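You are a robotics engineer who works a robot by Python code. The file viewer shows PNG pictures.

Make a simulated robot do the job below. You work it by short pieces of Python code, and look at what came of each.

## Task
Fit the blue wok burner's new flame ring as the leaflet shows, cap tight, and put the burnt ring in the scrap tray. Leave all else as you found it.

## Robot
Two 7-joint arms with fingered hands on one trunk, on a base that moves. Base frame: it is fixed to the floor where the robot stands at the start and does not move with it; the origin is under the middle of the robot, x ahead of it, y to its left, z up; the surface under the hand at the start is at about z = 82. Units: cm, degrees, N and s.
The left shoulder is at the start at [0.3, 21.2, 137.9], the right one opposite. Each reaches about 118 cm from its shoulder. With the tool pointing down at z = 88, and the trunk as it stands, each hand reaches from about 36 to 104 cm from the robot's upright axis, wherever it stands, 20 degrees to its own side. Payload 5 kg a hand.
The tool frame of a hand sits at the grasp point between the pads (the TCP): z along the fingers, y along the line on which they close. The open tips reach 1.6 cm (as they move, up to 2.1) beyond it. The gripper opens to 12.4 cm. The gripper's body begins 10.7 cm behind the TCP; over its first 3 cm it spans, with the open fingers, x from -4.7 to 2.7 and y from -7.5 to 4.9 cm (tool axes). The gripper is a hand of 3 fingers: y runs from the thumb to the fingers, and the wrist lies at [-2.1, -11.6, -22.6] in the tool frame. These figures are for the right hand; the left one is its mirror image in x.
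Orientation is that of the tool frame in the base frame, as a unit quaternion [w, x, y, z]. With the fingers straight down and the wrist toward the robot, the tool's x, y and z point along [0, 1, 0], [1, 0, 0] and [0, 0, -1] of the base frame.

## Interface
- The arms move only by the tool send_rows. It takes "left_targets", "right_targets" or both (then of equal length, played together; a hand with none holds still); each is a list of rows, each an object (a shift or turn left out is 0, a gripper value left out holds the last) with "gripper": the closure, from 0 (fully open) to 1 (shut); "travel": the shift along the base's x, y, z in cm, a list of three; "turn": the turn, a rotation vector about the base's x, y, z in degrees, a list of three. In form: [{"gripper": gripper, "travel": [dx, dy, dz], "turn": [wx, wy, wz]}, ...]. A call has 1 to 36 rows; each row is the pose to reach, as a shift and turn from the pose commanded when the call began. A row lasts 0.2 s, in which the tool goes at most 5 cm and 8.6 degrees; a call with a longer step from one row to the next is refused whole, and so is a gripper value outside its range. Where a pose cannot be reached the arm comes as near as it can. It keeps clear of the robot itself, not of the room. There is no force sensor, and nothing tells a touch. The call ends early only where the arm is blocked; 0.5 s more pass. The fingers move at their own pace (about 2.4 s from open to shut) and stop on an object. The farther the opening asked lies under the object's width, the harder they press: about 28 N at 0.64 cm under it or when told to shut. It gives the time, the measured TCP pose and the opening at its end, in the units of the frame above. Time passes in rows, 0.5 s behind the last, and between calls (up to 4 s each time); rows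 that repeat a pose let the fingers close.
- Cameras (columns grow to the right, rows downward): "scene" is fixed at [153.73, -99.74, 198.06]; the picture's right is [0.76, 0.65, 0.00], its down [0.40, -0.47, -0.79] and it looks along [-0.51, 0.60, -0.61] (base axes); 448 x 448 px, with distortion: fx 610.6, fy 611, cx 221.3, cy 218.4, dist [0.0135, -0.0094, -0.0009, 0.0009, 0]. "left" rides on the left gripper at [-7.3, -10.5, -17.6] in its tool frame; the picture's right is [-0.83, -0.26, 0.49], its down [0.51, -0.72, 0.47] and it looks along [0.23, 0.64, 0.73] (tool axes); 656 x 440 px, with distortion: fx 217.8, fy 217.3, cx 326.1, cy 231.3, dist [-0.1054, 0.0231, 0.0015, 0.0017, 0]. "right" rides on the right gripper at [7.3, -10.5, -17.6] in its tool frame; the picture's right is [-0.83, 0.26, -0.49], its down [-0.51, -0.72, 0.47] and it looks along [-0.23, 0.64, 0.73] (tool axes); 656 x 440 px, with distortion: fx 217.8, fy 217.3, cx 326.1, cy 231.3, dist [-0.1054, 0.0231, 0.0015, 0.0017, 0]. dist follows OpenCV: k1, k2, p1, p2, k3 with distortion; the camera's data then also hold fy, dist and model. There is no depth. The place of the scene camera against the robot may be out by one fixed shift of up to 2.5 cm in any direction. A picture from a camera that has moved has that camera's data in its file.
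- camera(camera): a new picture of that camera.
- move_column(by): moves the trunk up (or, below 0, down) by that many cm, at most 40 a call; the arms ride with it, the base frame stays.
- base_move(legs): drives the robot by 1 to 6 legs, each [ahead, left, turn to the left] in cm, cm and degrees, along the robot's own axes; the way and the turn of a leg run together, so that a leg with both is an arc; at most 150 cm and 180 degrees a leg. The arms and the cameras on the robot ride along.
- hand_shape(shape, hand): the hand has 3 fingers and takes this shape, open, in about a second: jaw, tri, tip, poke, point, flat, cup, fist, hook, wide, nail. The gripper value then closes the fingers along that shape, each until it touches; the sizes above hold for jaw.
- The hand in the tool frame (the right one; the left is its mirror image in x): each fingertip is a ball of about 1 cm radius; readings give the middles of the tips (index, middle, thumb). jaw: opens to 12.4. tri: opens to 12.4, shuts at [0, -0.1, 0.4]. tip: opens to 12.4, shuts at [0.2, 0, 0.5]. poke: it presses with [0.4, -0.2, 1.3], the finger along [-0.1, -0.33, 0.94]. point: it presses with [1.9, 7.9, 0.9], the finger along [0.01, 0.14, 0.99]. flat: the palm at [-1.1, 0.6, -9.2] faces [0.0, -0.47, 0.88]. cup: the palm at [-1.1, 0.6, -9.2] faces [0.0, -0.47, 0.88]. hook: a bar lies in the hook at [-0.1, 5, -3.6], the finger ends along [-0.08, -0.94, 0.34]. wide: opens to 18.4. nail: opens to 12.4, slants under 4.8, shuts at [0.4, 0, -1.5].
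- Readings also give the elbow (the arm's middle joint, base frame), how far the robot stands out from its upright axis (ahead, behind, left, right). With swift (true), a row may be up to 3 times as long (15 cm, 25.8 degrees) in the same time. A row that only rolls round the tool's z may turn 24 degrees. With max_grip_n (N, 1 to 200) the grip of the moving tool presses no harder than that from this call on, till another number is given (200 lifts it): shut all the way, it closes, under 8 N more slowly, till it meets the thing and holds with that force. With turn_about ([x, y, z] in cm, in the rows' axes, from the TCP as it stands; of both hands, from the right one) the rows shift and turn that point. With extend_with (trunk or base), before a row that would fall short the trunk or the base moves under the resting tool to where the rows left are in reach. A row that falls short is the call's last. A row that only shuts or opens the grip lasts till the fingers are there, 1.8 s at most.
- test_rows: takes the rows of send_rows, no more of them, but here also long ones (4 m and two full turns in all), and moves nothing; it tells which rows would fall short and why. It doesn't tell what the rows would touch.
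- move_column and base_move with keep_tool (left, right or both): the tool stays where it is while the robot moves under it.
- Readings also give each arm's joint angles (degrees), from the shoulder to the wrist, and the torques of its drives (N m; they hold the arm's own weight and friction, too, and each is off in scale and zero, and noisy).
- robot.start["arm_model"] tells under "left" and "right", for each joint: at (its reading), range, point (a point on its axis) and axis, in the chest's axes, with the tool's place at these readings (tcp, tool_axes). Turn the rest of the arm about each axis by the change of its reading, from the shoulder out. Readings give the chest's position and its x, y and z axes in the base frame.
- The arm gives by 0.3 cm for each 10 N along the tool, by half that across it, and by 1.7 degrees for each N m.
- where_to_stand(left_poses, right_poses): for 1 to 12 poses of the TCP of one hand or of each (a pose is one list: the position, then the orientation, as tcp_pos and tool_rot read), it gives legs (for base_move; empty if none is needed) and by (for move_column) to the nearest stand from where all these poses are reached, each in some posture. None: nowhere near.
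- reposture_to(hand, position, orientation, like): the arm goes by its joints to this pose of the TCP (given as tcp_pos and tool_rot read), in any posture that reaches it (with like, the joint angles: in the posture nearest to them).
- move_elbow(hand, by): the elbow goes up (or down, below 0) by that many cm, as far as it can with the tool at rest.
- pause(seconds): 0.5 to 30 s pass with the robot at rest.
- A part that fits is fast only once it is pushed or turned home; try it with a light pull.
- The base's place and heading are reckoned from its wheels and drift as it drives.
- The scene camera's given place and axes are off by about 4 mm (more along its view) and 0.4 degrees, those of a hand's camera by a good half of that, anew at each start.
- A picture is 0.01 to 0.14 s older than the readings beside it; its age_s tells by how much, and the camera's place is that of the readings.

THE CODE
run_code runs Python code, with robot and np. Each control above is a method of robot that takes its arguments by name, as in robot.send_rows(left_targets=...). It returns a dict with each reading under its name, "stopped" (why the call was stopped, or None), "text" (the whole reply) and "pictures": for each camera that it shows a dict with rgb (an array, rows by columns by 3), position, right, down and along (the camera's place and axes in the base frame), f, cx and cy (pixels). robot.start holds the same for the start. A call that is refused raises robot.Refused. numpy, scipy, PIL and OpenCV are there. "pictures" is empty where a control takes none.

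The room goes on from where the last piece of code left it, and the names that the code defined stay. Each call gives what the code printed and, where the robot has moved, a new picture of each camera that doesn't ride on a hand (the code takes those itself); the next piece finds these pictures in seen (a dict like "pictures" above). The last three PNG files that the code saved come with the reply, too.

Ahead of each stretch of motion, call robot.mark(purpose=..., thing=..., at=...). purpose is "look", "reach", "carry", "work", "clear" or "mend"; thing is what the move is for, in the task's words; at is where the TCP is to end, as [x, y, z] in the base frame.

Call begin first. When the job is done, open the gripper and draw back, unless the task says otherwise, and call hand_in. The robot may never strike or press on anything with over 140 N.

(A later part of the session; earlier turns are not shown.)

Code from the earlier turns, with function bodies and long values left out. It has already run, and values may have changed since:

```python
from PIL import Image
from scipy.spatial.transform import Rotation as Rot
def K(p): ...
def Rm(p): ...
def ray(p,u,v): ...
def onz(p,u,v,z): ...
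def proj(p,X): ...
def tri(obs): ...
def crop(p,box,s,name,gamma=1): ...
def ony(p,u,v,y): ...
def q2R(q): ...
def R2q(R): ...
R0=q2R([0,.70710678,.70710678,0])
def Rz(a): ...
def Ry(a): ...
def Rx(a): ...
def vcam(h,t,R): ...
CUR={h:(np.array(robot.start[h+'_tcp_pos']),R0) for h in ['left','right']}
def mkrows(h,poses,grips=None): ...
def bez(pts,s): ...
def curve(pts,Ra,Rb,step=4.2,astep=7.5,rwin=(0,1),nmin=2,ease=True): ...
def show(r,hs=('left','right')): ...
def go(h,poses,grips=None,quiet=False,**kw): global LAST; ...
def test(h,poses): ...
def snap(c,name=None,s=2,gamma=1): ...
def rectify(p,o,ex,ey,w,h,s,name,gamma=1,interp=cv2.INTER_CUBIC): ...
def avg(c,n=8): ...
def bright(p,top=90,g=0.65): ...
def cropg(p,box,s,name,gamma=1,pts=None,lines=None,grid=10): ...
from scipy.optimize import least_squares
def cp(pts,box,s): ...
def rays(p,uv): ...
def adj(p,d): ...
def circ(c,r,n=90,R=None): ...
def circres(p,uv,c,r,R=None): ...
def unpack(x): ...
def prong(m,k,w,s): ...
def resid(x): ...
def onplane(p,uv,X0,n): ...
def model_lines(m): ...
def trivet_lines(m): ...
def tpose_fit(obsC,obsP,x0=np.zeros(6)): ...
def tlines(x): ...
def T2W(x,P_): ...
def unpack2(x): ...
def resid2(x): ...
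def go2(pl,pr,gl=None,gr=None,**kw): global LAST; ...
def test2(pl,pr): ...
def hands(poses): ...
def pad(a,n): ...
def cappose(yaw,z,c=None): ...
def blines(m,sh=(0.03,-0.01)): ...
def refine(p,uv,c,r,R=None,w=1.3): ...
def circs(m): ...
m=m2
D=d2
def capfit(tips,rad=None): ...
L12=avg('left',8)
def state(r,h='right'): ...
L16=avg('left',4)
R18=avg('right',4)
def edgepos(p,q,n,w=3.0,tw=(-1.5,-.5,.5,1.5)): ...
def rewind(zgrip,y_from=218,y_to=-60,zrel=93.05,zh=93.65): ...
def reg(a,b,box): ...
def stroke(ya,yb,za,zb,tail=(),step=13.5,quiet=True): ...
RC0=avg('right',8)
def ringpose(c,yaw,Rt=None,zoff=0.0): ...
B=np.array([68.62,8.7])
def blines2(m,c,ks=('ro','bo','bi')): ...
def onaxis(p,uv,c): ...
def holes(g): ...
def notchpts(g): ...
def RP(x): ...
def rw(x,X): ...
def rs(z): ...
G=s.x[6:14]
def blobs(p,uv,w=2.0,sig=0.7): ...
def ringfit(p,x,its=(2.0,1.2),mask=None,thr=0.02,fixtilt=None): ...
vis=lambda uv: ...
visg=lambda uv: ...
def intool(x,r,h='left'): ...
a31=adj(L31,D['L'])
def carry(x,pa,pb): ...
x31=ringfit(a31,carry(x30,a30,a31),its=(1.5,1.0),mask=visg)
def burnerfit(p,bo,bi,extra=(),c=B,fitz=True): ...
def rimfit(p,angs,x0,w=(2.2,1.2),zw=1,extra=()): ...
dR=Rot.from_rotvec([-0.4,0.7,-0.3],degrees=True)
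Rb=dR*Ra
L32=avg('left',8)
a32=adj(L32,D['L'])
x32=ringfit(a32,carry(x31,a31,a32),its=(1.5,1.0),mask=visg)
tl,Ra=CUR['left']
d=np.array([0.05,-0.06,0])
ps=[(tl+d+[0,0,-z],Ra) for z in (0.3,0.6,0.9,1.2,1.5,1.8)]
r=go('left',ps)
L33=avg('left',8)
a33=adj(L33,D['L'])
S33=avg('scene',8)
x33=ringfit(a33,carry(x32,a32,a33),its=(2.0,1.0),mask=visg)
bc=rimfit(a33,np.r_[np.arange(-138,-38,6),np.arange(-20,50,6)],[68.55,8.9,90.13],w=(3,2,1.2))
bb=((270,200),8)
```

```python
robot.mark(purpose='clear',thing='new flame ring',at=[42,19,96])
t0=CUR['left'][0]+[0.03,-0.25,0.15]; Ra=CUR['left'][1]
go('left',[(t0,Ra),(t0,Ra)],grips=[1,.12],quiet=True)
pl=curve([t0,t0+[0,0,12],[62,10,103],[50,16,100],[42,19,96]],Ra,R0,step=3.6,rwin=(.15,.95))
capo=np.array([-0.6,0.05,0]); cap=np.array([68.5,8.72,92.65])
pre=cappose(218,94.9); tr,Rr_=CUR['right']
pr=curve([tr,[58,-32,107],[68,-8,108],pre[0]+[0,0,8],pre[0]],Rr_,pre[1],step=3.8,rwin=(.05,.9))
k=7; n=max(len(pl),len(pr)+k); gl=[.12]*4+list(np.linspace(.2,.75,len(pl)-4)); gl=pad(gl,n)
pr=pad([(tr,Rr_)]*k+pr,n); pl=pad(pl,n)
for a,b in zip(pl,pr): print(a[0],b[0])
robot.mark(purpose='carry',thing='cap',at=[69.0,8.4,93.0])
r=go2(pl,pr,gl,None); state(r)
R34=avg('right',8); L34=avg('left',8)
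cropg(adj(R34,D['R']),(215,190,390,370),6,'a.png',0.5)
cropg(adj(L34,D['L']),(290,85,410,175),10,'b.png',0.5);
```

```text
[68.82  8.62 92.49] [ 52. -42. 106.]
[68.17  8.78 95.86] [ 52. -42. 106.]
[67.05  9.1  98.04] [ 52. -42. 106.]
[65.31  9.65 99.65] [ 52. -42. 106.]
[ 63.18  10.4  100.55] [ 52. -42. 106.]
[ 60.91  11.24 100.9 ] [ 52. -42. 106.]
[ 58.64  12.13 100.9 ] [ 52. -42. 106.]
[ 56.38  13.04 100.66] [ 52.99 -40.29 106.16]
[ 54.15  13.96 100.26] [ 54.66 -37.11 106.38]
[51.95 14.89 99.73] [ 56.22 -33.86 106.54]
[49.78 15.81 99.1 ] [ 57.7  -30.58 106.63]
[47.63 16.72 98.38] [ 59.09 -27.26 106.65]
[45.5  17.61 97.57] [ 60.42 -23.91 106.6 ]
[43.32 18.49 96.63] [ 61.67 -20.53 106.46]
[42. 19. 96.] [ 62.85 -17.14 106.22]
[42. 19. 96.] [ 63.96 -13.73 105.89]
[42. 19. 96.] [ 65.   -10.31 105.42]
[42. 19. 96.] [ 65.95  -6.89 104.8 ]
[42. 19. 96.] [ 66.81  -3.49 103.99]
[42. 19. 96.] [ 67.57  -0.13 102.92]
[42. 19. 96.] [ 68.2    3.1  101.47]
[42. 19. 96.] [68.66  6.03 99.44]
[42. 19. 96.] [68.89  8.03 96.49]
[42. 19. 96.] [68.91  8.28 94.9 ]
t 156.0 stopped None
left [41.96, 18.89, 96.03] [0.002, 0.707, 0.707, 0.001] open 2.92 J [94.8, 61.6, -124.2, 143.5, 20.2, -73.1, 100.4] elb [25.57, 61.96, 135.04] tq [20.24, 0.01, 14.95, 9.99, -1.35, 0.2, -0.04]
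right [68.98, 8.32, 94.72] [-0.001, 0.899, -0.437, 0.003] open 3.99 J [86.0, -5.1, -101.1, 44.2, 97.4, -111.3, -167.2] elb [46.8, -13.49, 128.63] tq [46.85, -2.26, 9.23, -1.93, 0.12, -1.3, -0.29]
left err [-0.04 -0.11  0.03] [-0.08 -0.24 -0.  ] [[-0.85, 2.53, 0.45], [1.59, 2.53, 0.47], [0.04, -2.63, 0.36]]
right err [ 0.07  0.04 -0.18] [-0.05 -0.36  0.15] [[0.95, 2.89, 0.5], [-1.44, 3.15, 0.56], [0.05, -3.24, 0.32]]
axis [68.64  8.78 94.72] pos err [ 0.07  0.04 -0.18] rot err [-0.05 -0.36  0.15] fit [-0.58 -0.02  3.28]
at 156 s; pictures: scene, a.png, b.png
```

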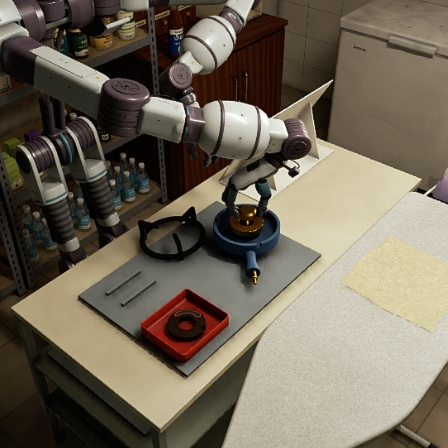

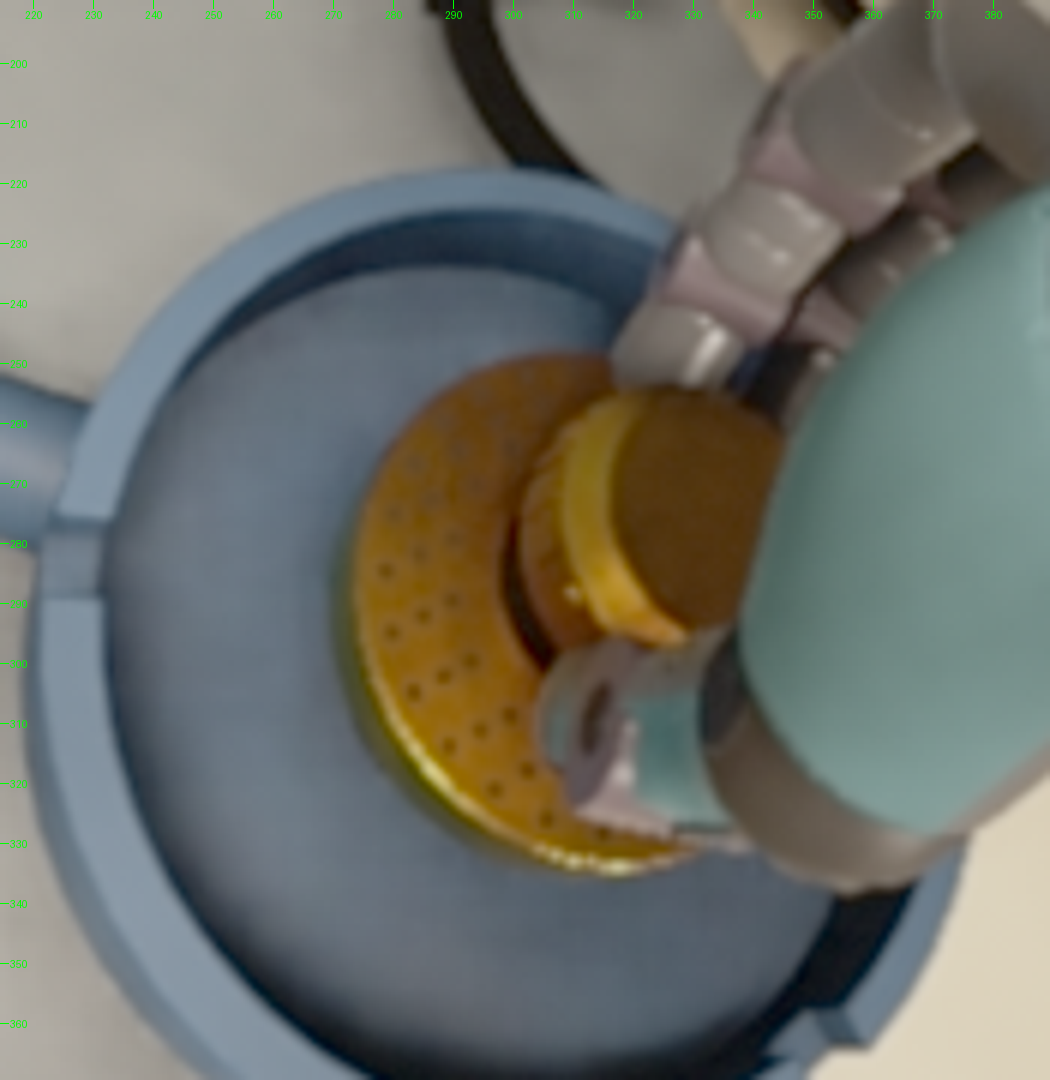

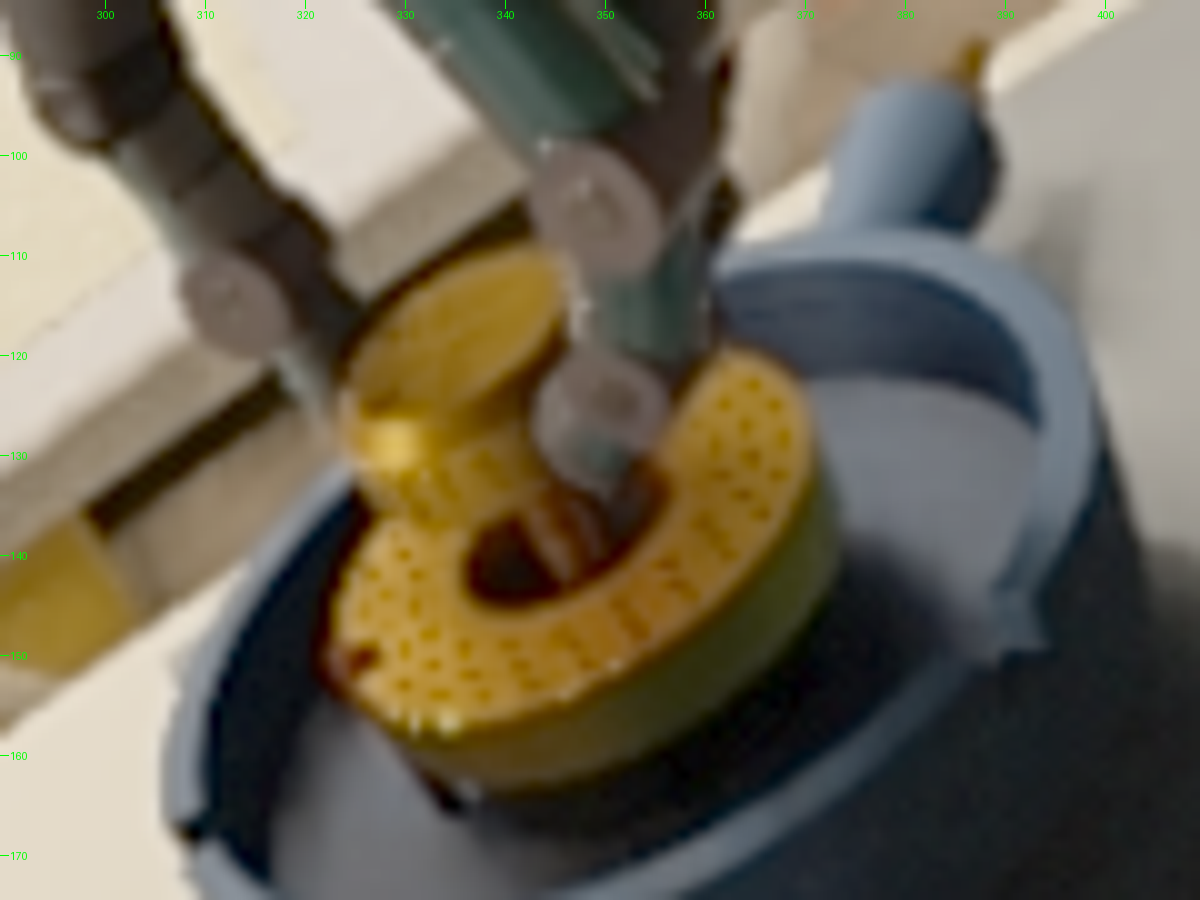

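```python
def capxy(p,z,angs,c0_,rad=None,w=(2.5,1.5,1.0)):
    x=np.array([c0_[0],c0_[1],z]); rad=rad or m['rcf']; a=np.radians(angs); U=np.c_[np.cos(a),np.sin(a),0*a]
    for wi in w:
        uv=refine(p,proj(p,x+rad*U),x,rad,w=wi)
        s=least_squares(lambda q:circres(p,uv,[q[0],q[1],z],rad),x[:2],loss='cauchy',f_scale=.4); x[:2]=s.x
    print('cap',x,'med',np.median(np.abs(s.fun)).round(2)); return x
ims=[]
for nm,p,dz in (('R18',R18,.23),('RC0',RC0,1.49),('R34',R34,2.33)):
    a=adj(p,D['R']); print(nm)
    bc=rimfit(a,np.r_[np.arange(-115,-38,6),np.arange(-20,25,6),np.arange(55,80,6)],[B[0],B[1],90.0],w=(3,2,1.2),zw=30)
    cx_=capxy(a,93.03+dz+bc[2]-89.99,np.r_[np.arange(-75,20,8),np.arange(-150,-115,8)],bc+[0,0,0]); print('  cap-rim',cx_-bc)
    ims.append(np.array(cropg(a,(295,240,355,310),8,None,0.5,lines=[circ(cx_,m['rcf'])])))
Image.fromarray(np.hstack(ims)).save('a.png')
```

```text
R18
rim [68.41  8.58 90.07] med 0.19 mean o/i -0.12 0.1
cap [68.35  8.6  93.34] med 0.1
  cap-rim [-0.06  0.02  3.27]
RC0
rim [68.47  8.5  90.13] med 0.19 mean o/i -0.07 0.09
cap [68.66  8.63 94.66] med 0.01
  cap-rim [0.19 0.13 4.53]
R34
rim [68.48  8.51 90.13] med 0.2 mean o/i -0.11 0.1
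cap [68.59  8.47 95.5 ] med 0.04
  cap-rim [ 0.11 -0.04  5.37]
at 156 s; pictures: a.png
```

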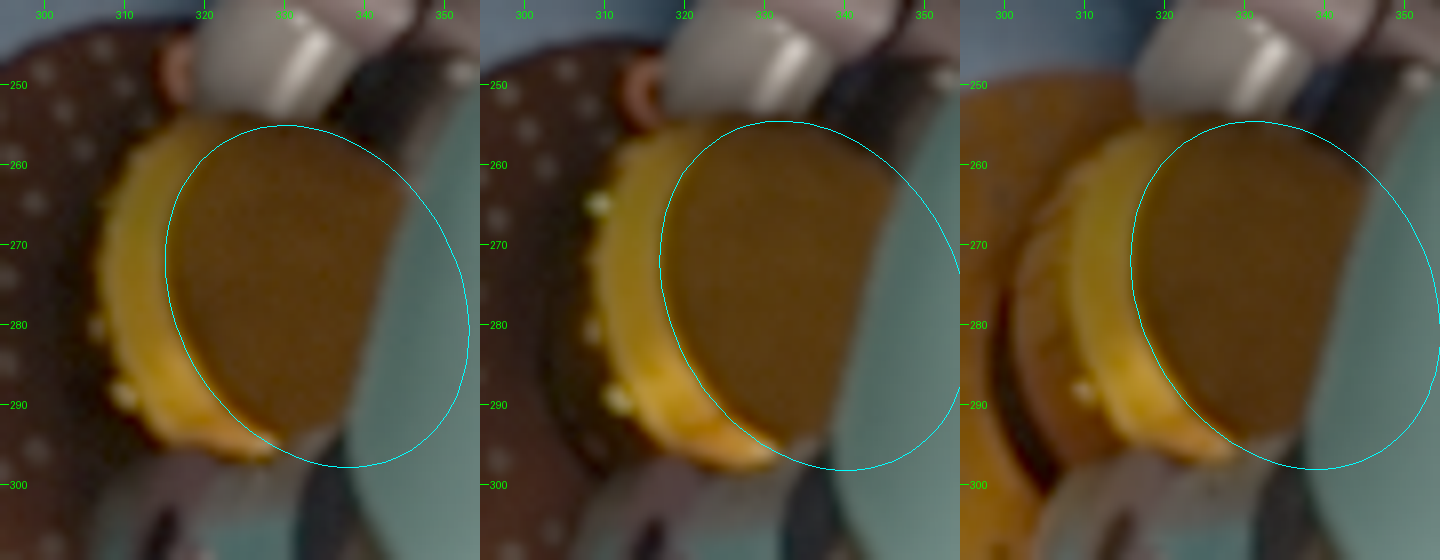

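```python
cap=np.array([68.44,8.73,92.65]); capo=np.array([-0.58,0.03,0])
ps=[cappose(218,z) for z in (94.5,94.0,93.6,93.2,92.85)]
r=go('right',ps); state(r); print(r['right_fingertips'])
R35=avg('right',6); L35=avg('left',6)
cropg(adj(R35,D['R']),(230,190,390,350),6,'a.png',0.5)
cropg(adj(L35,D['L']),(290,85,410,175),10,'b.png',0.5);
```

```text
t 157.4 stopped None
right [68.86, 8.33, 93.11] [0.0, 0.898, -0.439, 0.0] open 4.03 J [84.6, -6.1, -101.3, 41.8, 96.5, -110.9, -168.5] elb [46.28, -12.8, 127.44] tq [42.77, -3.06, 7.09, -2.87, -0.21, -0.15, -0.39]
err 0.27 0.1
axis [68.52  8.79 93.11] pos err [0.04 0.04 0.26] rot err [-0.  -0.  -0.1] fit [-0.57 -0.01  3.28]
[[0.95, 2.89, 0.5], [-1.44, 3.15, 0.56], [0.05, -3.23, 0.33]]
at 157 s; pictures: scene, a.png, b.png
```

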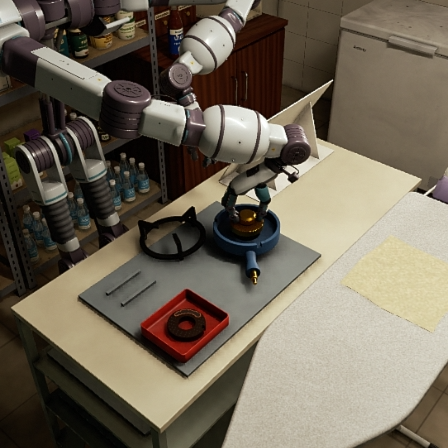

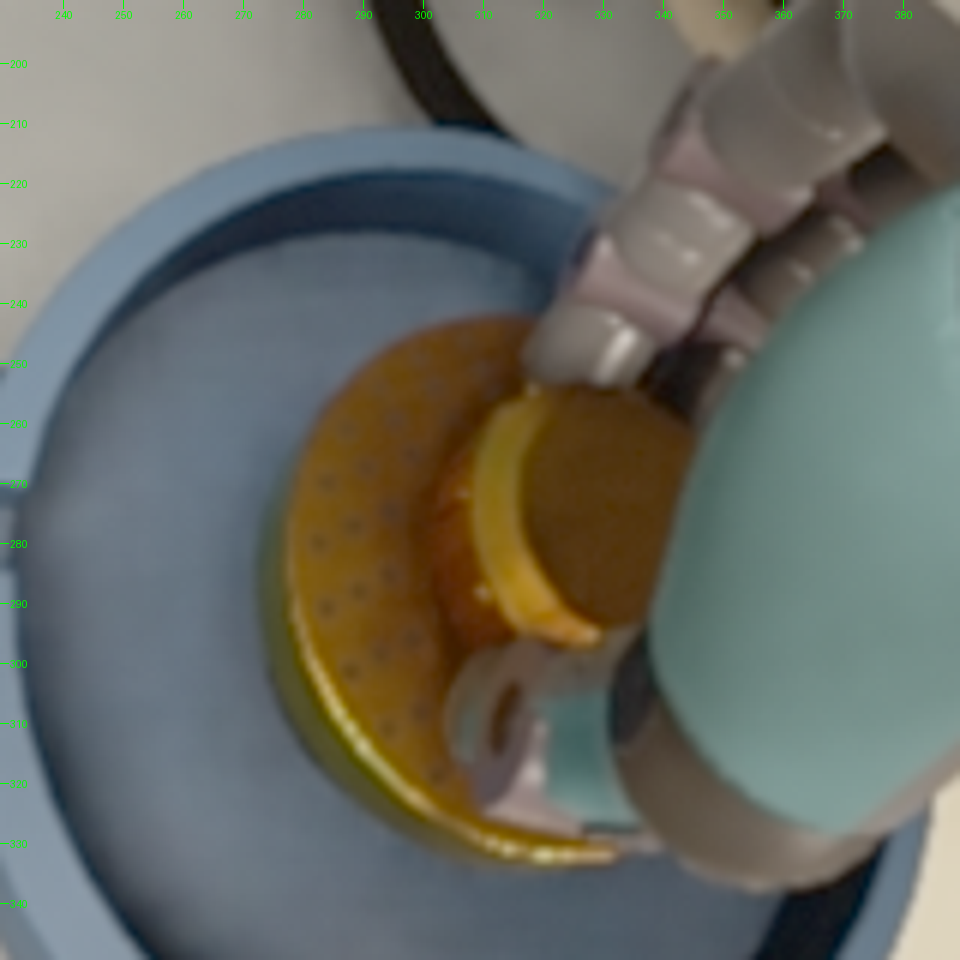

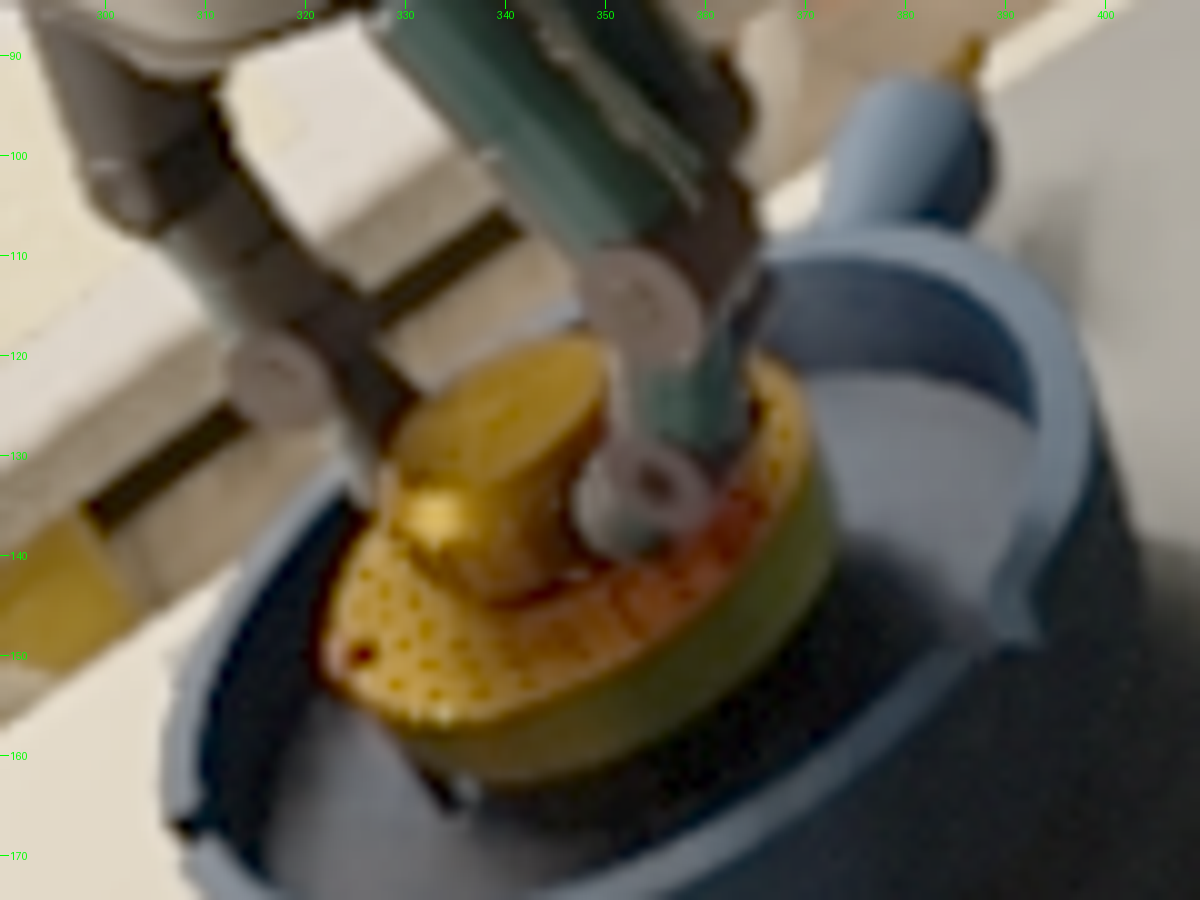

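```python
robot.mark(purpose='work',thing='cap',at=[68.8,8.9,92.6])
cap=np.array([68.52,8.70,92.65]); capo=np.array([-0.52,0.03,0])
r=stroke(218,-60,92.88,92.8,[cappose(-60,93.1),cappose(-60,93.35)],quiet=False); tot=278
L36=avg('left',6); R36=avg('right',4)
cropg(adj(R36,D['R']),(230,190,390,350),6,'a.png',0.5)
cropg(adj(L36,D['L']),(290,85,410,175),10,'b.png',0.5);
```

```text
axis [68.78  8.56 93.18] pos err [ 0.22 -0.04  0.34] rot err [ 0.24  0.09 -0.14] fit [-0.58 -0.06  3.32]
t 163.3 stopped None
right [69.04, 8.91, 93.08] [0.001, 0.966, 0.259, 0.0] open 3.96 J [73.0, 6.3, -84.8, 78.6, 37.2, -111.7, 126.6] elb [44.34, -22.68, 118.83] tq [45.63, -7.98, 15.03, 4.57, -1.53, -0.08, -0.09]
err 0.29 0.12
axis [68.51  8.58 93.08] pos err [ 0.08 -0.08 -0.27] rot err [-0.11 -0.03  0.02] fit [-0.62  0.02  3.27]
at 163 s; pictures: scene, a.png, b.png
```

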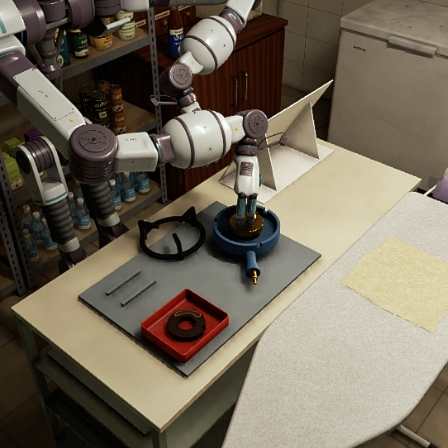

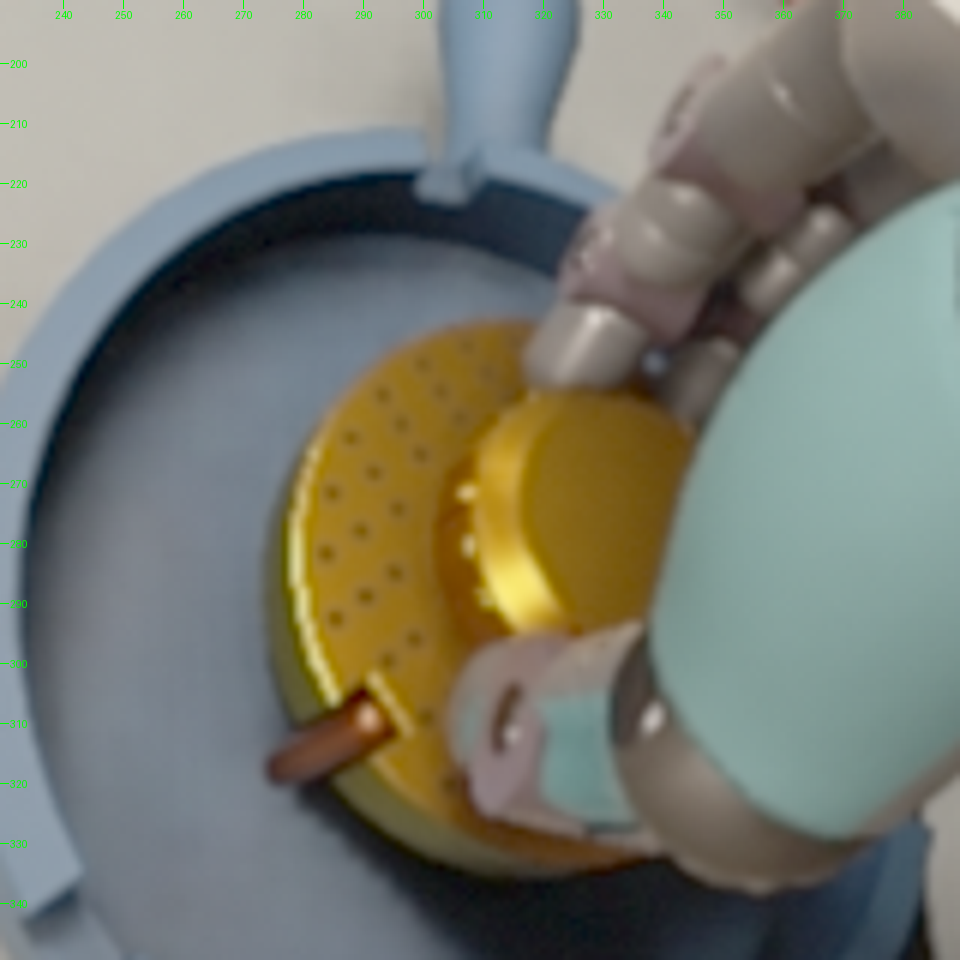

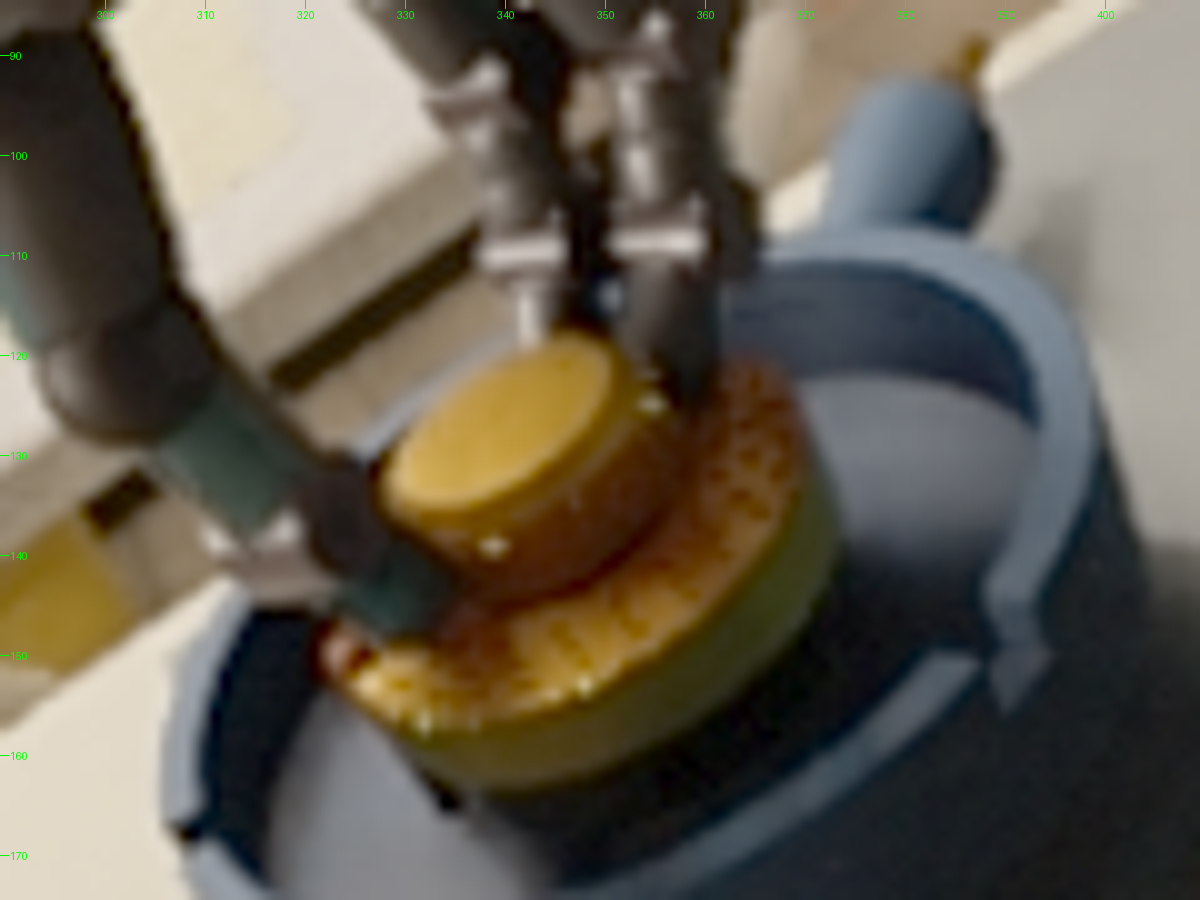

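```python
def rise(p):
    a=reg(L12,p,(327,119,352,140)); b=reg(L12,p,(372,100,400,135)); return round(-((a-b)@[.5,.87])/5.1,2),b
print('rise now',rise(L36),'ref',rise(L16))
capo=np.array([-0.45,0.05,0]); cap=np.array([68.5,8.68,92.65]); zprev=93.0
for zg in (92.9,92.84,92.78,92.72):
    r=rewind(zg,y_from=-60,y_to=218,zrel=zprev,zh=93.6); state(r)
    r=stroke(218,-60,zg-0.02,zg-0.14); tot+=278; zprev=zg-0.14
    p=avg('left',4); h,b=rise(p); ye=(q2R(r['right_tool_rot'])*CUR['right'][1].inv()).as_rotvec(degrees=True)[2]
    print('>> t',r['t'],'total',tot,'rise',h,'burner px',b,'yaw err',round(ye,2),r['right_joint torques'],r['right_fingertips'])
    if abs(ye)>0.7 or h<0.02: break
L37=p; R37=avg('right',4)
cropg(adj(R37,D['R']),(230,190,390,350),6,'a.png',0.5)
cropg(adj(L37,D['L']),(290,85,410,175),10,'b.png',0.5);
```

```text
rise now (np.float64(0.45), array([0.83, 0.39])) ref (np.float64(0.06), array([-0.  ,  0.06]))
axis [68.63  8.83 92.94] pos err [0.1  0.1  0.04] rot err [-0.15 -0.05  0.05] fit [-0.47  0.    3.34]
axis [68.75  8.62 92.86] pos err [0.2  0.03 0.04] rot err [ 0.    0.23 -0.16] fit [-0.5  -0.03  3.31]
axis [68.38  8.61 92.87] pos err [ 0.14 -0.03  0.11] rot err [-0.02 -0.36  0.13] fit [-0.7  -0.04  3.26]
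>> t 176.3 total 556 rise 0.31 burner px [0.75 0.03] yaw err 0.13 [37.91, -4.71, 10.99, 4.04, -0.12, -0.2, -0.35] [[0.88, 2.81, 0.5], [-1.56, 3.1, 0.51], [-0.18, -3.26, 0.32]]
axis [68.65  8.79 92.83] pos err [ 0.11 -0.05 -0.01] rot err [-0.1  -0.21 -0.31] fit [-0.56 -0.07  3.35]
axis [68.5   8.62 92.78] pos err [-0.03  0.05  0.02] rot err [-0.11  0.12 -0.16] fit [-0.48 -0.06  3.35]
axis [68.36  8.61 92.88] pos err [ 0.13 -0.02  0.18] rot err [ 0.09 -0.33 -0.09] fit [-0.71 -0.04  3.32]
>> t 189.7 total 834 rise 0.2 burner px [ 0.77 -0.22] yaw err -0.09 [37.17, -5.87, 10.1, 4.56, 0.39, -1.42, -0.55] [[0.88, 2.88, 0.56], [-1.64, 3.15, 0.47], [0.0, -3.28, 0.3]]
axis [68.74  8.65 92.9 ] pos err [ 0.04 -0.04  0.12] rot err [-0.05  0.15 -0.21] fit [-0.33 -0.1   3.52]
axis [68.79  8.67 92.84] pos err [0.19 0.11 0.14] rot err [-0.11  0.23  0.3 ] fit [-0.55 -0.07  3.34]
axis [68.57  8.66 92.69] pos err [ 0.32 -0.05  0.05] rot err [ 0.2  -0.3  -0.09] fit [-0.65 -0.1   3.34]
>> t 202.5 total 1112 rise 0.08 burner px [ 0.88 -0.29] yaw err -0.09 [34.31, -3.75, 8.48, 4.53, 0.76, -2.13, -0.63] [[0.97, 2.82, 0.5], [-1.63, 3.09, 0.53], [0.09, -3.35, 0.28]]
axis [68.57  8.71 92.72] pos err [ 0.13 -0.07  0.  ] rot err [-0.15 -0.05  0.15] fit [-0.57  0.04  3.42]
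axis [68.77  8.67 92.76] pos err [0.06 0.03 0.12] rot err [0.   0.   0.07] fit [-0.66  0.01  3.28]
axis [68.41  8.55 92.77] pos err [ 0.13 -0.07  0.2 ] rot err [ 0.45 -0.35  0.13] fit [-0.67 -0.    3.3 ]
>> t 215.6 total 1390 rise 0.01 burner px [0.85 0.  ] yaw err 0.13 [38.98, -4.6, 10.78, 4.02, -1.08, -0.53, -0.22] [[0.88, 2.91, 0.5], [-1.6, 3.16, 0.49], [-0.1, -3.25, 0.3]]
at 216 s; pictures: scene, a.png, b.png
```

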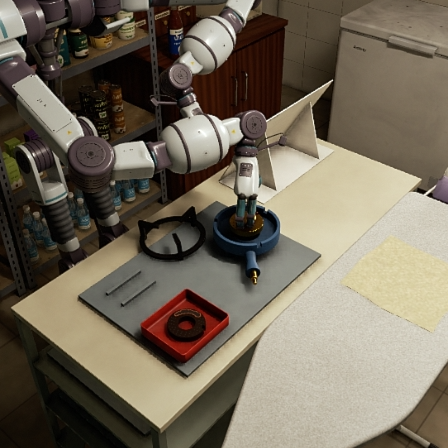

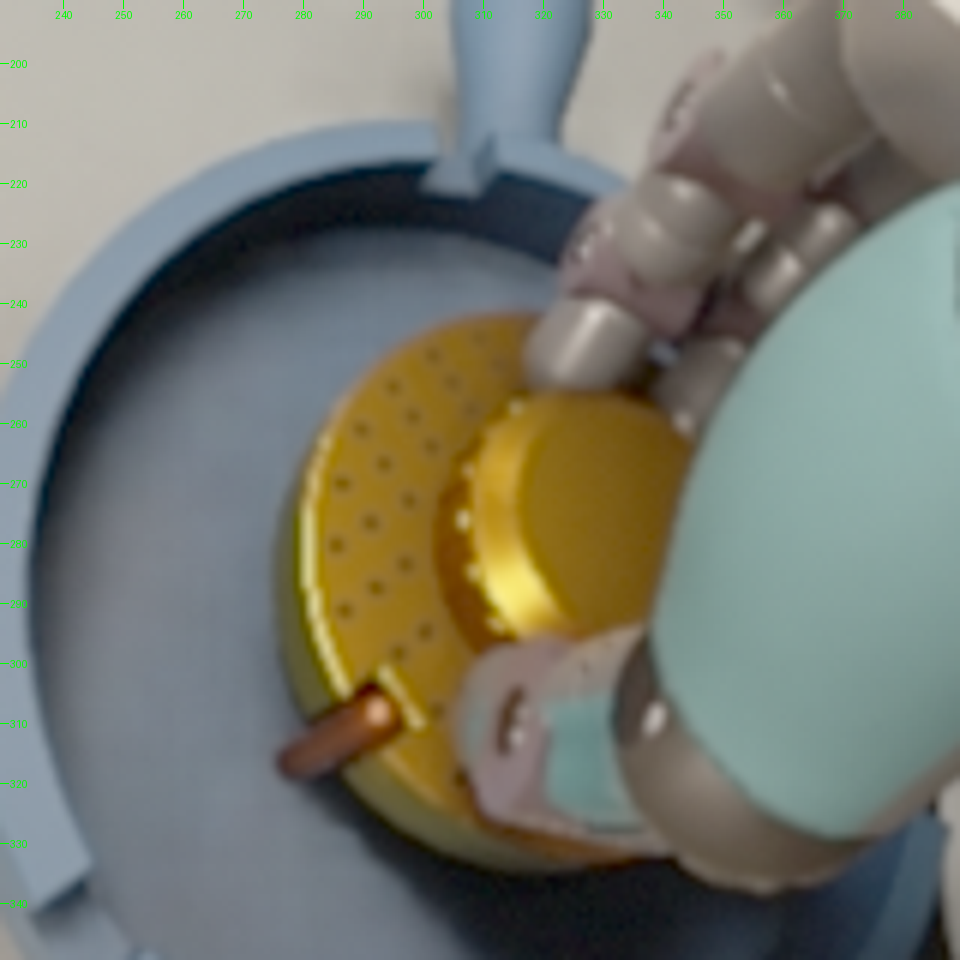

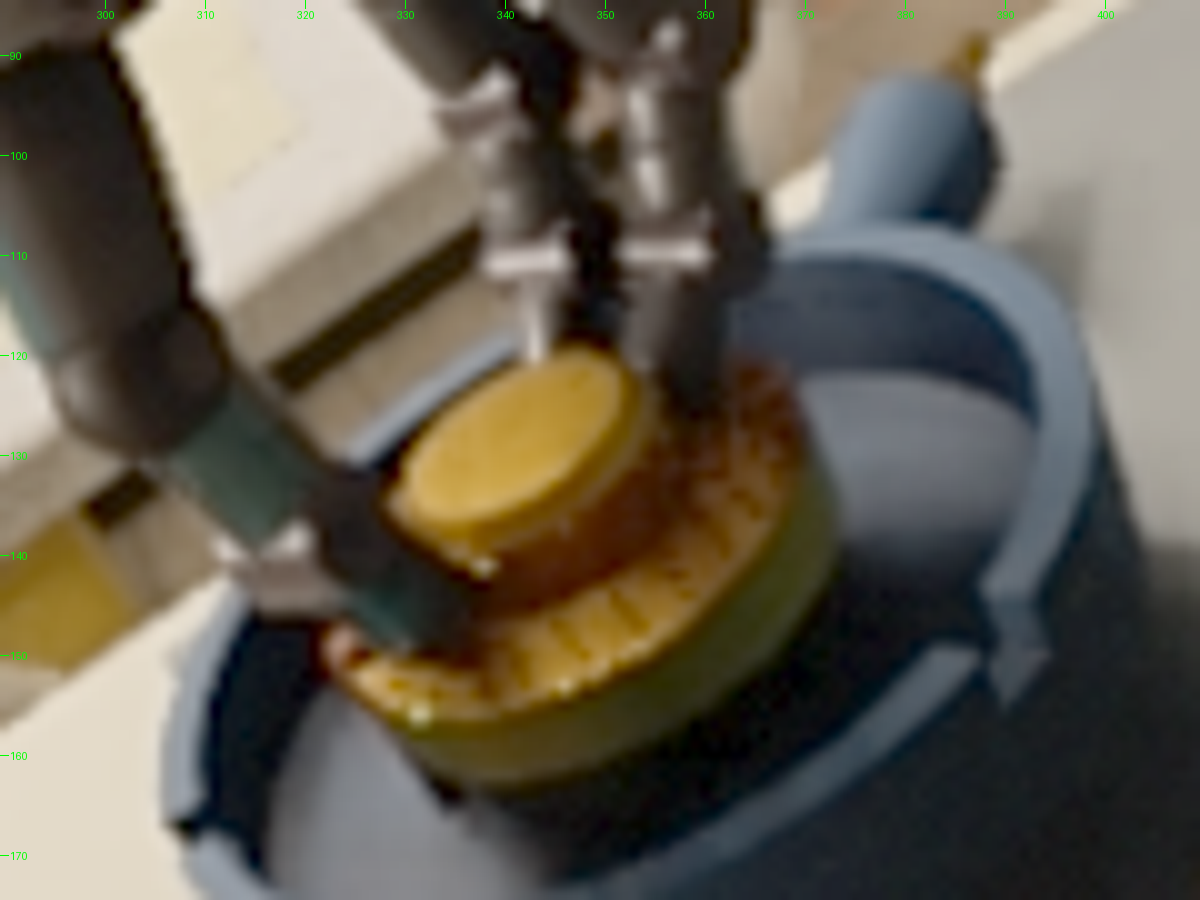

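```python
capo=np.array([-0.5,0.02,0]); cap=np.array([68.52,8.68,92.65])
r=rewind(92.68,y_from=-60,y_to=150,zrel=92.62,zh=93.55); state(r); print(r['right_joint torques'],r['right_fingertips'])
Rq=[(150,avg('right',3))]
y=150
for dy in (40,15,15,15,15,15,15):
    n=int(np.ceil(dy/8)); r=go('right',[cappose(v,92.64) for v in np.linspace(y,y-dy,n+1)[1:]],quiet=True); y-=dy; tot+=dy
    p=avg('left',3); b=reg(L37,p,(372,85,400,135)); ye=(q2R(r['right_tool_rot'])*CUR['right'][1].inv()).as_rotvec(degrees=True)
    Rq.append((y,avg('right',3)))
    print('yaw',y,'total',tot,'rot err',ye,'pos err',np.array(r['right_tcp_pos'])-CUR['right'][0],'burner px',b,r['right_joint torques'],r['right_fingertips'],r['stopped'])
    if ye[2]>0.8 or np.abs(b).max()>1.2 or r['stopped']: break
ims=[np.array(cropg(q,(295,245,345,305),6,None,0.5,grid=0)) for _,q in Rq]
while len(ims)%4: ims.append(ims[0]*0)
Image.fromarray(np.vstack([np.hstack(ims[i:i+4]) for i in range(0,len(ims),4)])).save('a.png')
cropg(adj(p,D['L']),(290,85,410,175),10,'b.png',0.5);
```

```text
axis [68.67  8.63 92.82] pos err [0.   0.17 0.14] rot err [0.3  0.17 0.  ] fit [-0.38 -0.21  3.34]
[46.2, 0.71, 10.8, 0.06, 0.09, -0.13, -0.38] [[0.99, 2.83, 0.54], [-1.56, 2.91, 0.5], [0.15, -3.51, 0.24]]
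yaw 110 total 1430 rot err [0.11 0.02 0.51] pos err [-0.03  0.25  0.21] burner px [-0.  0.] [43.0, 2.13, 13.03, 1.61, 0.65, -0.1, -0.28] [[1.08, 2.64, 0.55], [-1.63, 2.94, 0.49], [0.08, -3.56, 0.35]] None
yaw 95 total 1445 rot err [0.23 0.01 0.27] pos err [0.17 0.2  0.12] burner px [-0.03  0.02] [40.21, 2.6, 12.57, 1.65, 0.4, -0.32, -0.28] [[0.96, 2.78, 0.51], [-1.63, 2.93, 0.54], [0.08, -3.56, 0.35]] None
yaw 80 total 1460 rot err [ 0.22 -0.13  0.82] pos err [-0.    0.21  0.14] burner px [-0.24  0.15] [40.88, 3.87, 13.29, -0.6, -0.36, 0.67, -0.18] [[0.89, 2.69, 0.55], [-1.53, 2.98, 0.54], [-0.27, -3.5, 0.36]] None
at 226 s; pictures: scene, a.png, b.png
```

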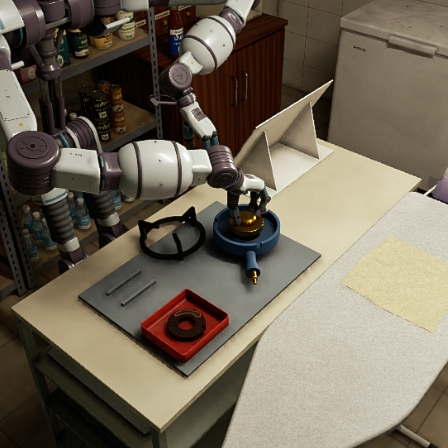

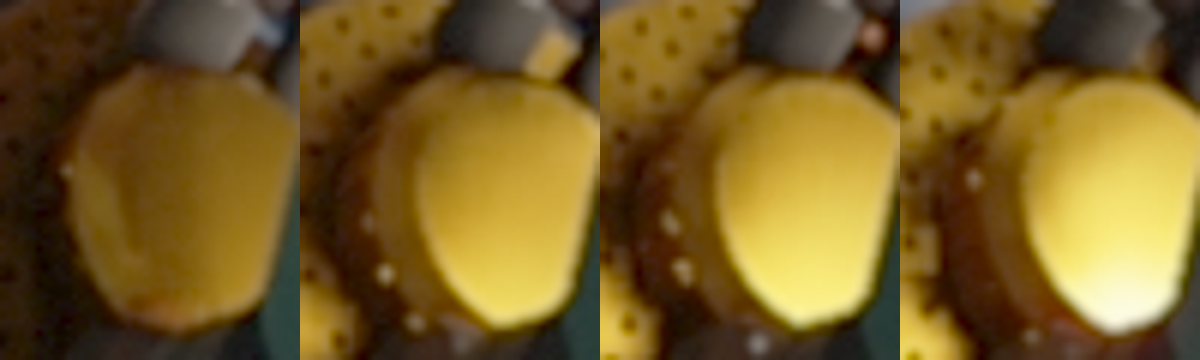

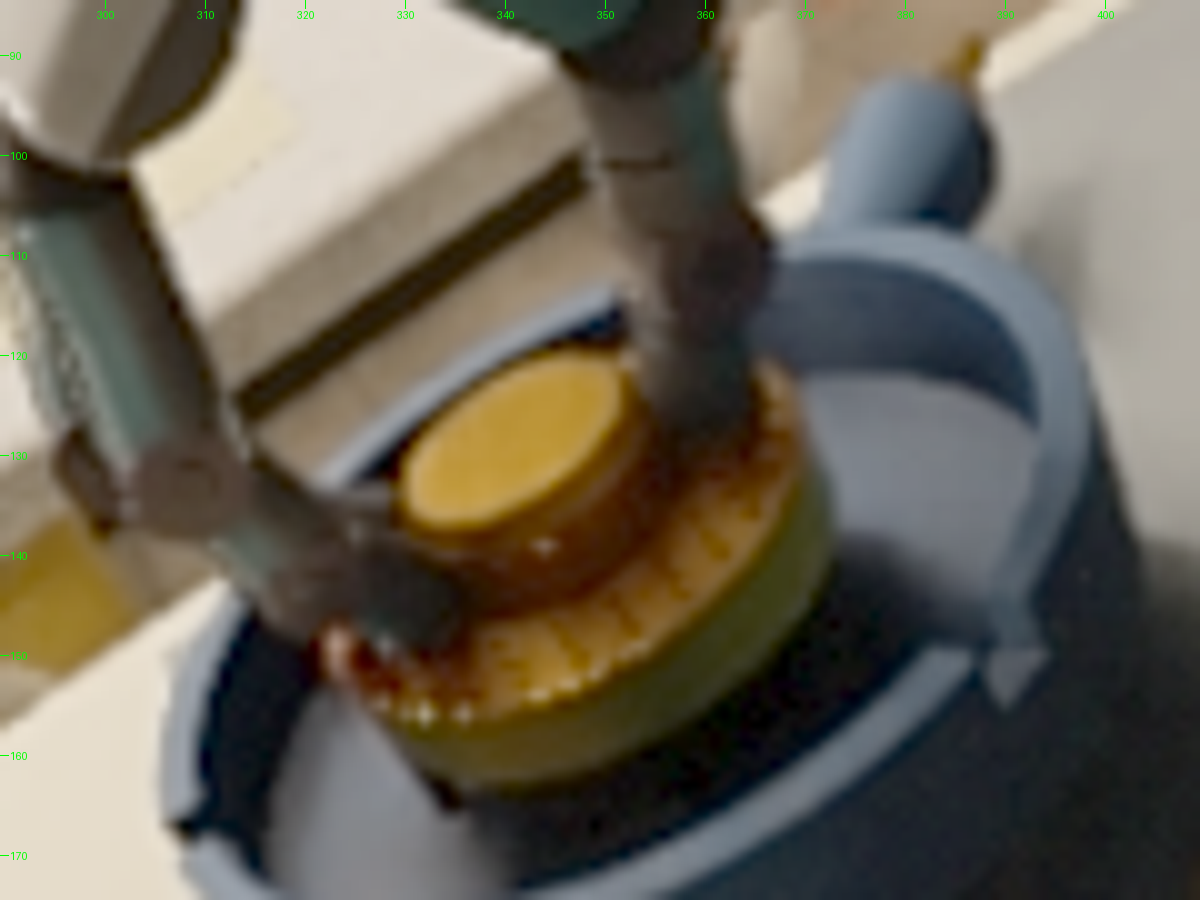

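```python
Rq=Rq[-2:]
for dy in (12,12):
    n=int(np.ceil(dy/6)); r=go('right',[cappose(v,92.64) for v in np.linspace(y,y-dy,n+1)[1:]],quiet=True); y-=dy; tot+=dy
    p=avg('left',4); b=reg(L37,p,(372,85,400,135)); ye=(q2R(r['right_tool_rot'])*CUR['right'][1].inv()).as_rotvec(degrees=True)
    Rq.append((y,avg('right',6)))
    print('yaw',y,'total',tot,'rot err',ye,'pos err',np.array(r['right_tcp_pos'])-CUR['right'][0],'burner px',b,r['right_joint torques'],r['right_fingertips'],r['stopped'])
    if ye[2]>2 or np.abs(b).max()>1.2 or r['stopped']: break
ims=[np.array(cropg(q,(295,245,345,305),7,None,0.5,grid=0)) for _,q in Rq]
Image.fromarray(np.hstack(ims)).save('a.png')
cropg(adj(p,D['L']),(290,85,410,175),10,'b.png',0.5);
```

```text
yaw 68 total 1472 rot err [0.13 0.09 1.15] pos err [0.02 0.15 0.23] burner px [0.17 0.22] [41.02, 5.29, 15.14, -0.37, -0.14, 0.73, -0.06] [[1.03, 2.78, 0.5], [-1.68, 3.03, 0.5], [-0.27, -3.5, 0.36]] None
yaw 56 total 1484 rot err [-0.03 -0.11  0.9 ] pos err [-0.08  0.2   0.1 ] burner px [ 0.8  -0.21] [40.97, 6.88, 15.59, -1.54, -1.0, 0.42, -0.19] [[0.97, 2.69, 0.36], [-1.68, 3.03, 0.5], [0.22, -3.32, 0.32]] None
at 228 s; pictures: scene, a.png, b.png
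```

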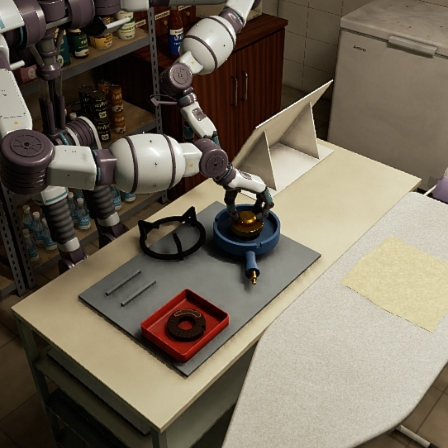

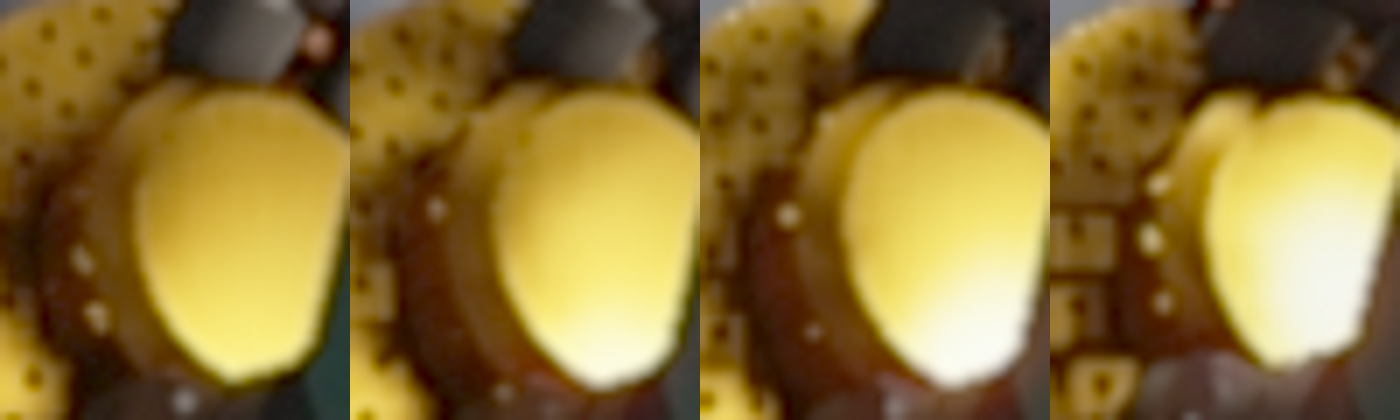

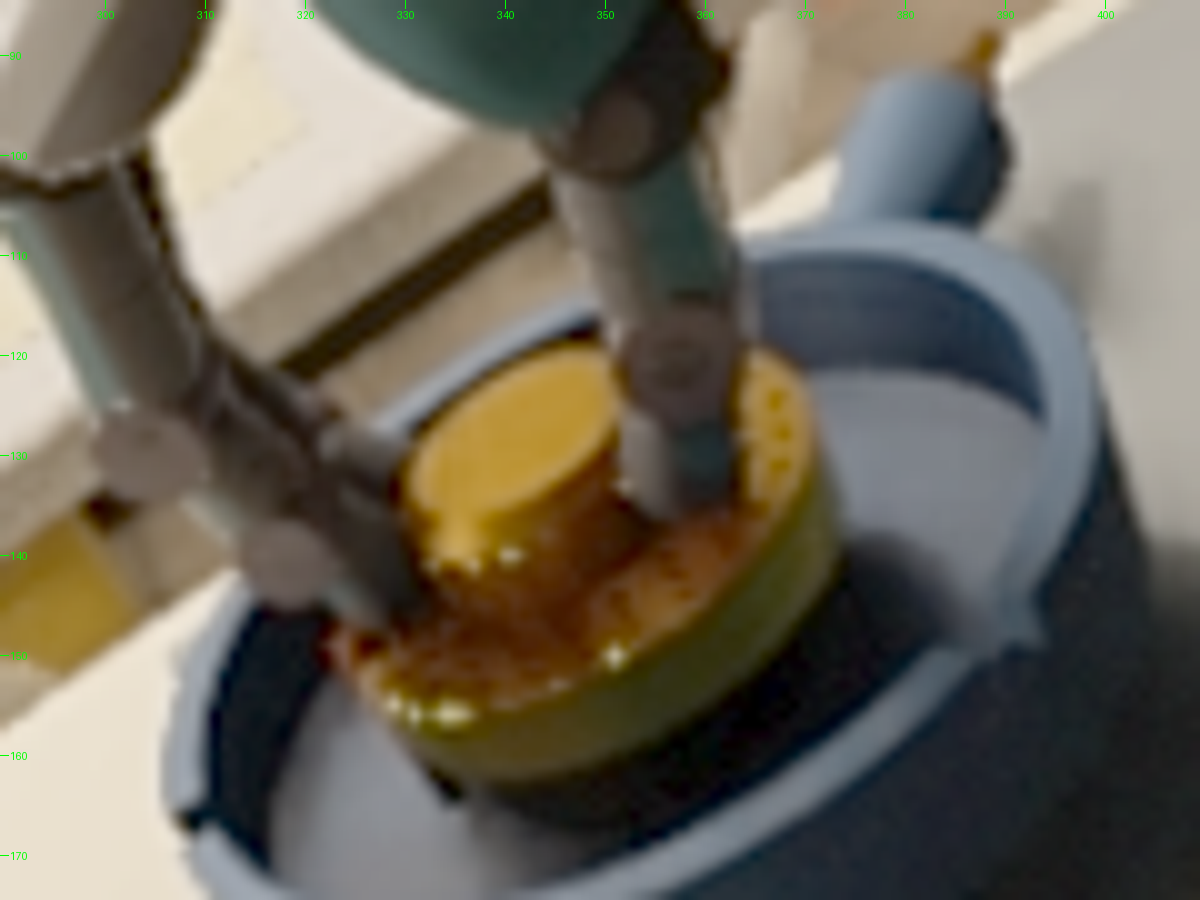

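```python
Rq=Rq[-1:]; Lq=[p]
for dy in (12,12):
    n=int(np.ceil(dy/6)); r=go('right',[cappose(v,92.64) for v in np.linspace(y,y-dy,n+1)[1:]],quiet=True); y-=dy; tot+=dy
    p=avg('left',4); b=reg(L37,p,(372,85,400,107)); ye=(q2R(r['right_tool_rot'])*CUR['right'][1].inv()).as_rotvec(degrees=True); Lq.append(p)
    Rq.append((y,avg('right',6)))
    print('yaw',y,'total',tot,'rot err',ye,'pos err',np.array(r['right_tcp_pos'])-CUR['right'][0],'handle px',b,r['right_joint torques'],r['right_fingertips'],r['stopped'])
    if ye[2]>2 or np.abs(b).max()>5 or r['stopped']: break
Image.fromarray(np.hstack([np.array(cropg(q,(280,235,345,315),7,None,0.5,grid=0)) for _,q in Rq])).save('a.png')
Image.fromarray(np.hstack([np.array(cropg(q,(315,85,405,165),5,None,0.5,grid=0)) for q in Lq])).save('b.png')
```

```text
yaw 44 total 1496 rot err [0.   0.   1.33] pos err [0.07 0.37 0.11] handle px [ 4.77 -2.6 ] [39.85, 6.96, 15.22, -0.7, -0.92, -0.53, -0.05] [[1.05, 2.38, 0.53], [-1.62, 3.0, 0.5], [-0.09, -3.26, 0.32]] None
yaw 32 total 1508 rot err [ 0.29 -0.42  0.51] pos err [0.1  0.62 0.12] handle px [ 8.42 -4.57] [39.33, 10.59, 14.52, -0.85, -1.25, -2.43, -0.7] [[0.85, 1.8, 0.28], [-1.67, 3.03, 0.53], [1.12, -2.09, 0.02]] None
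at 229 s; pictures: scene, a.png, b.png
```

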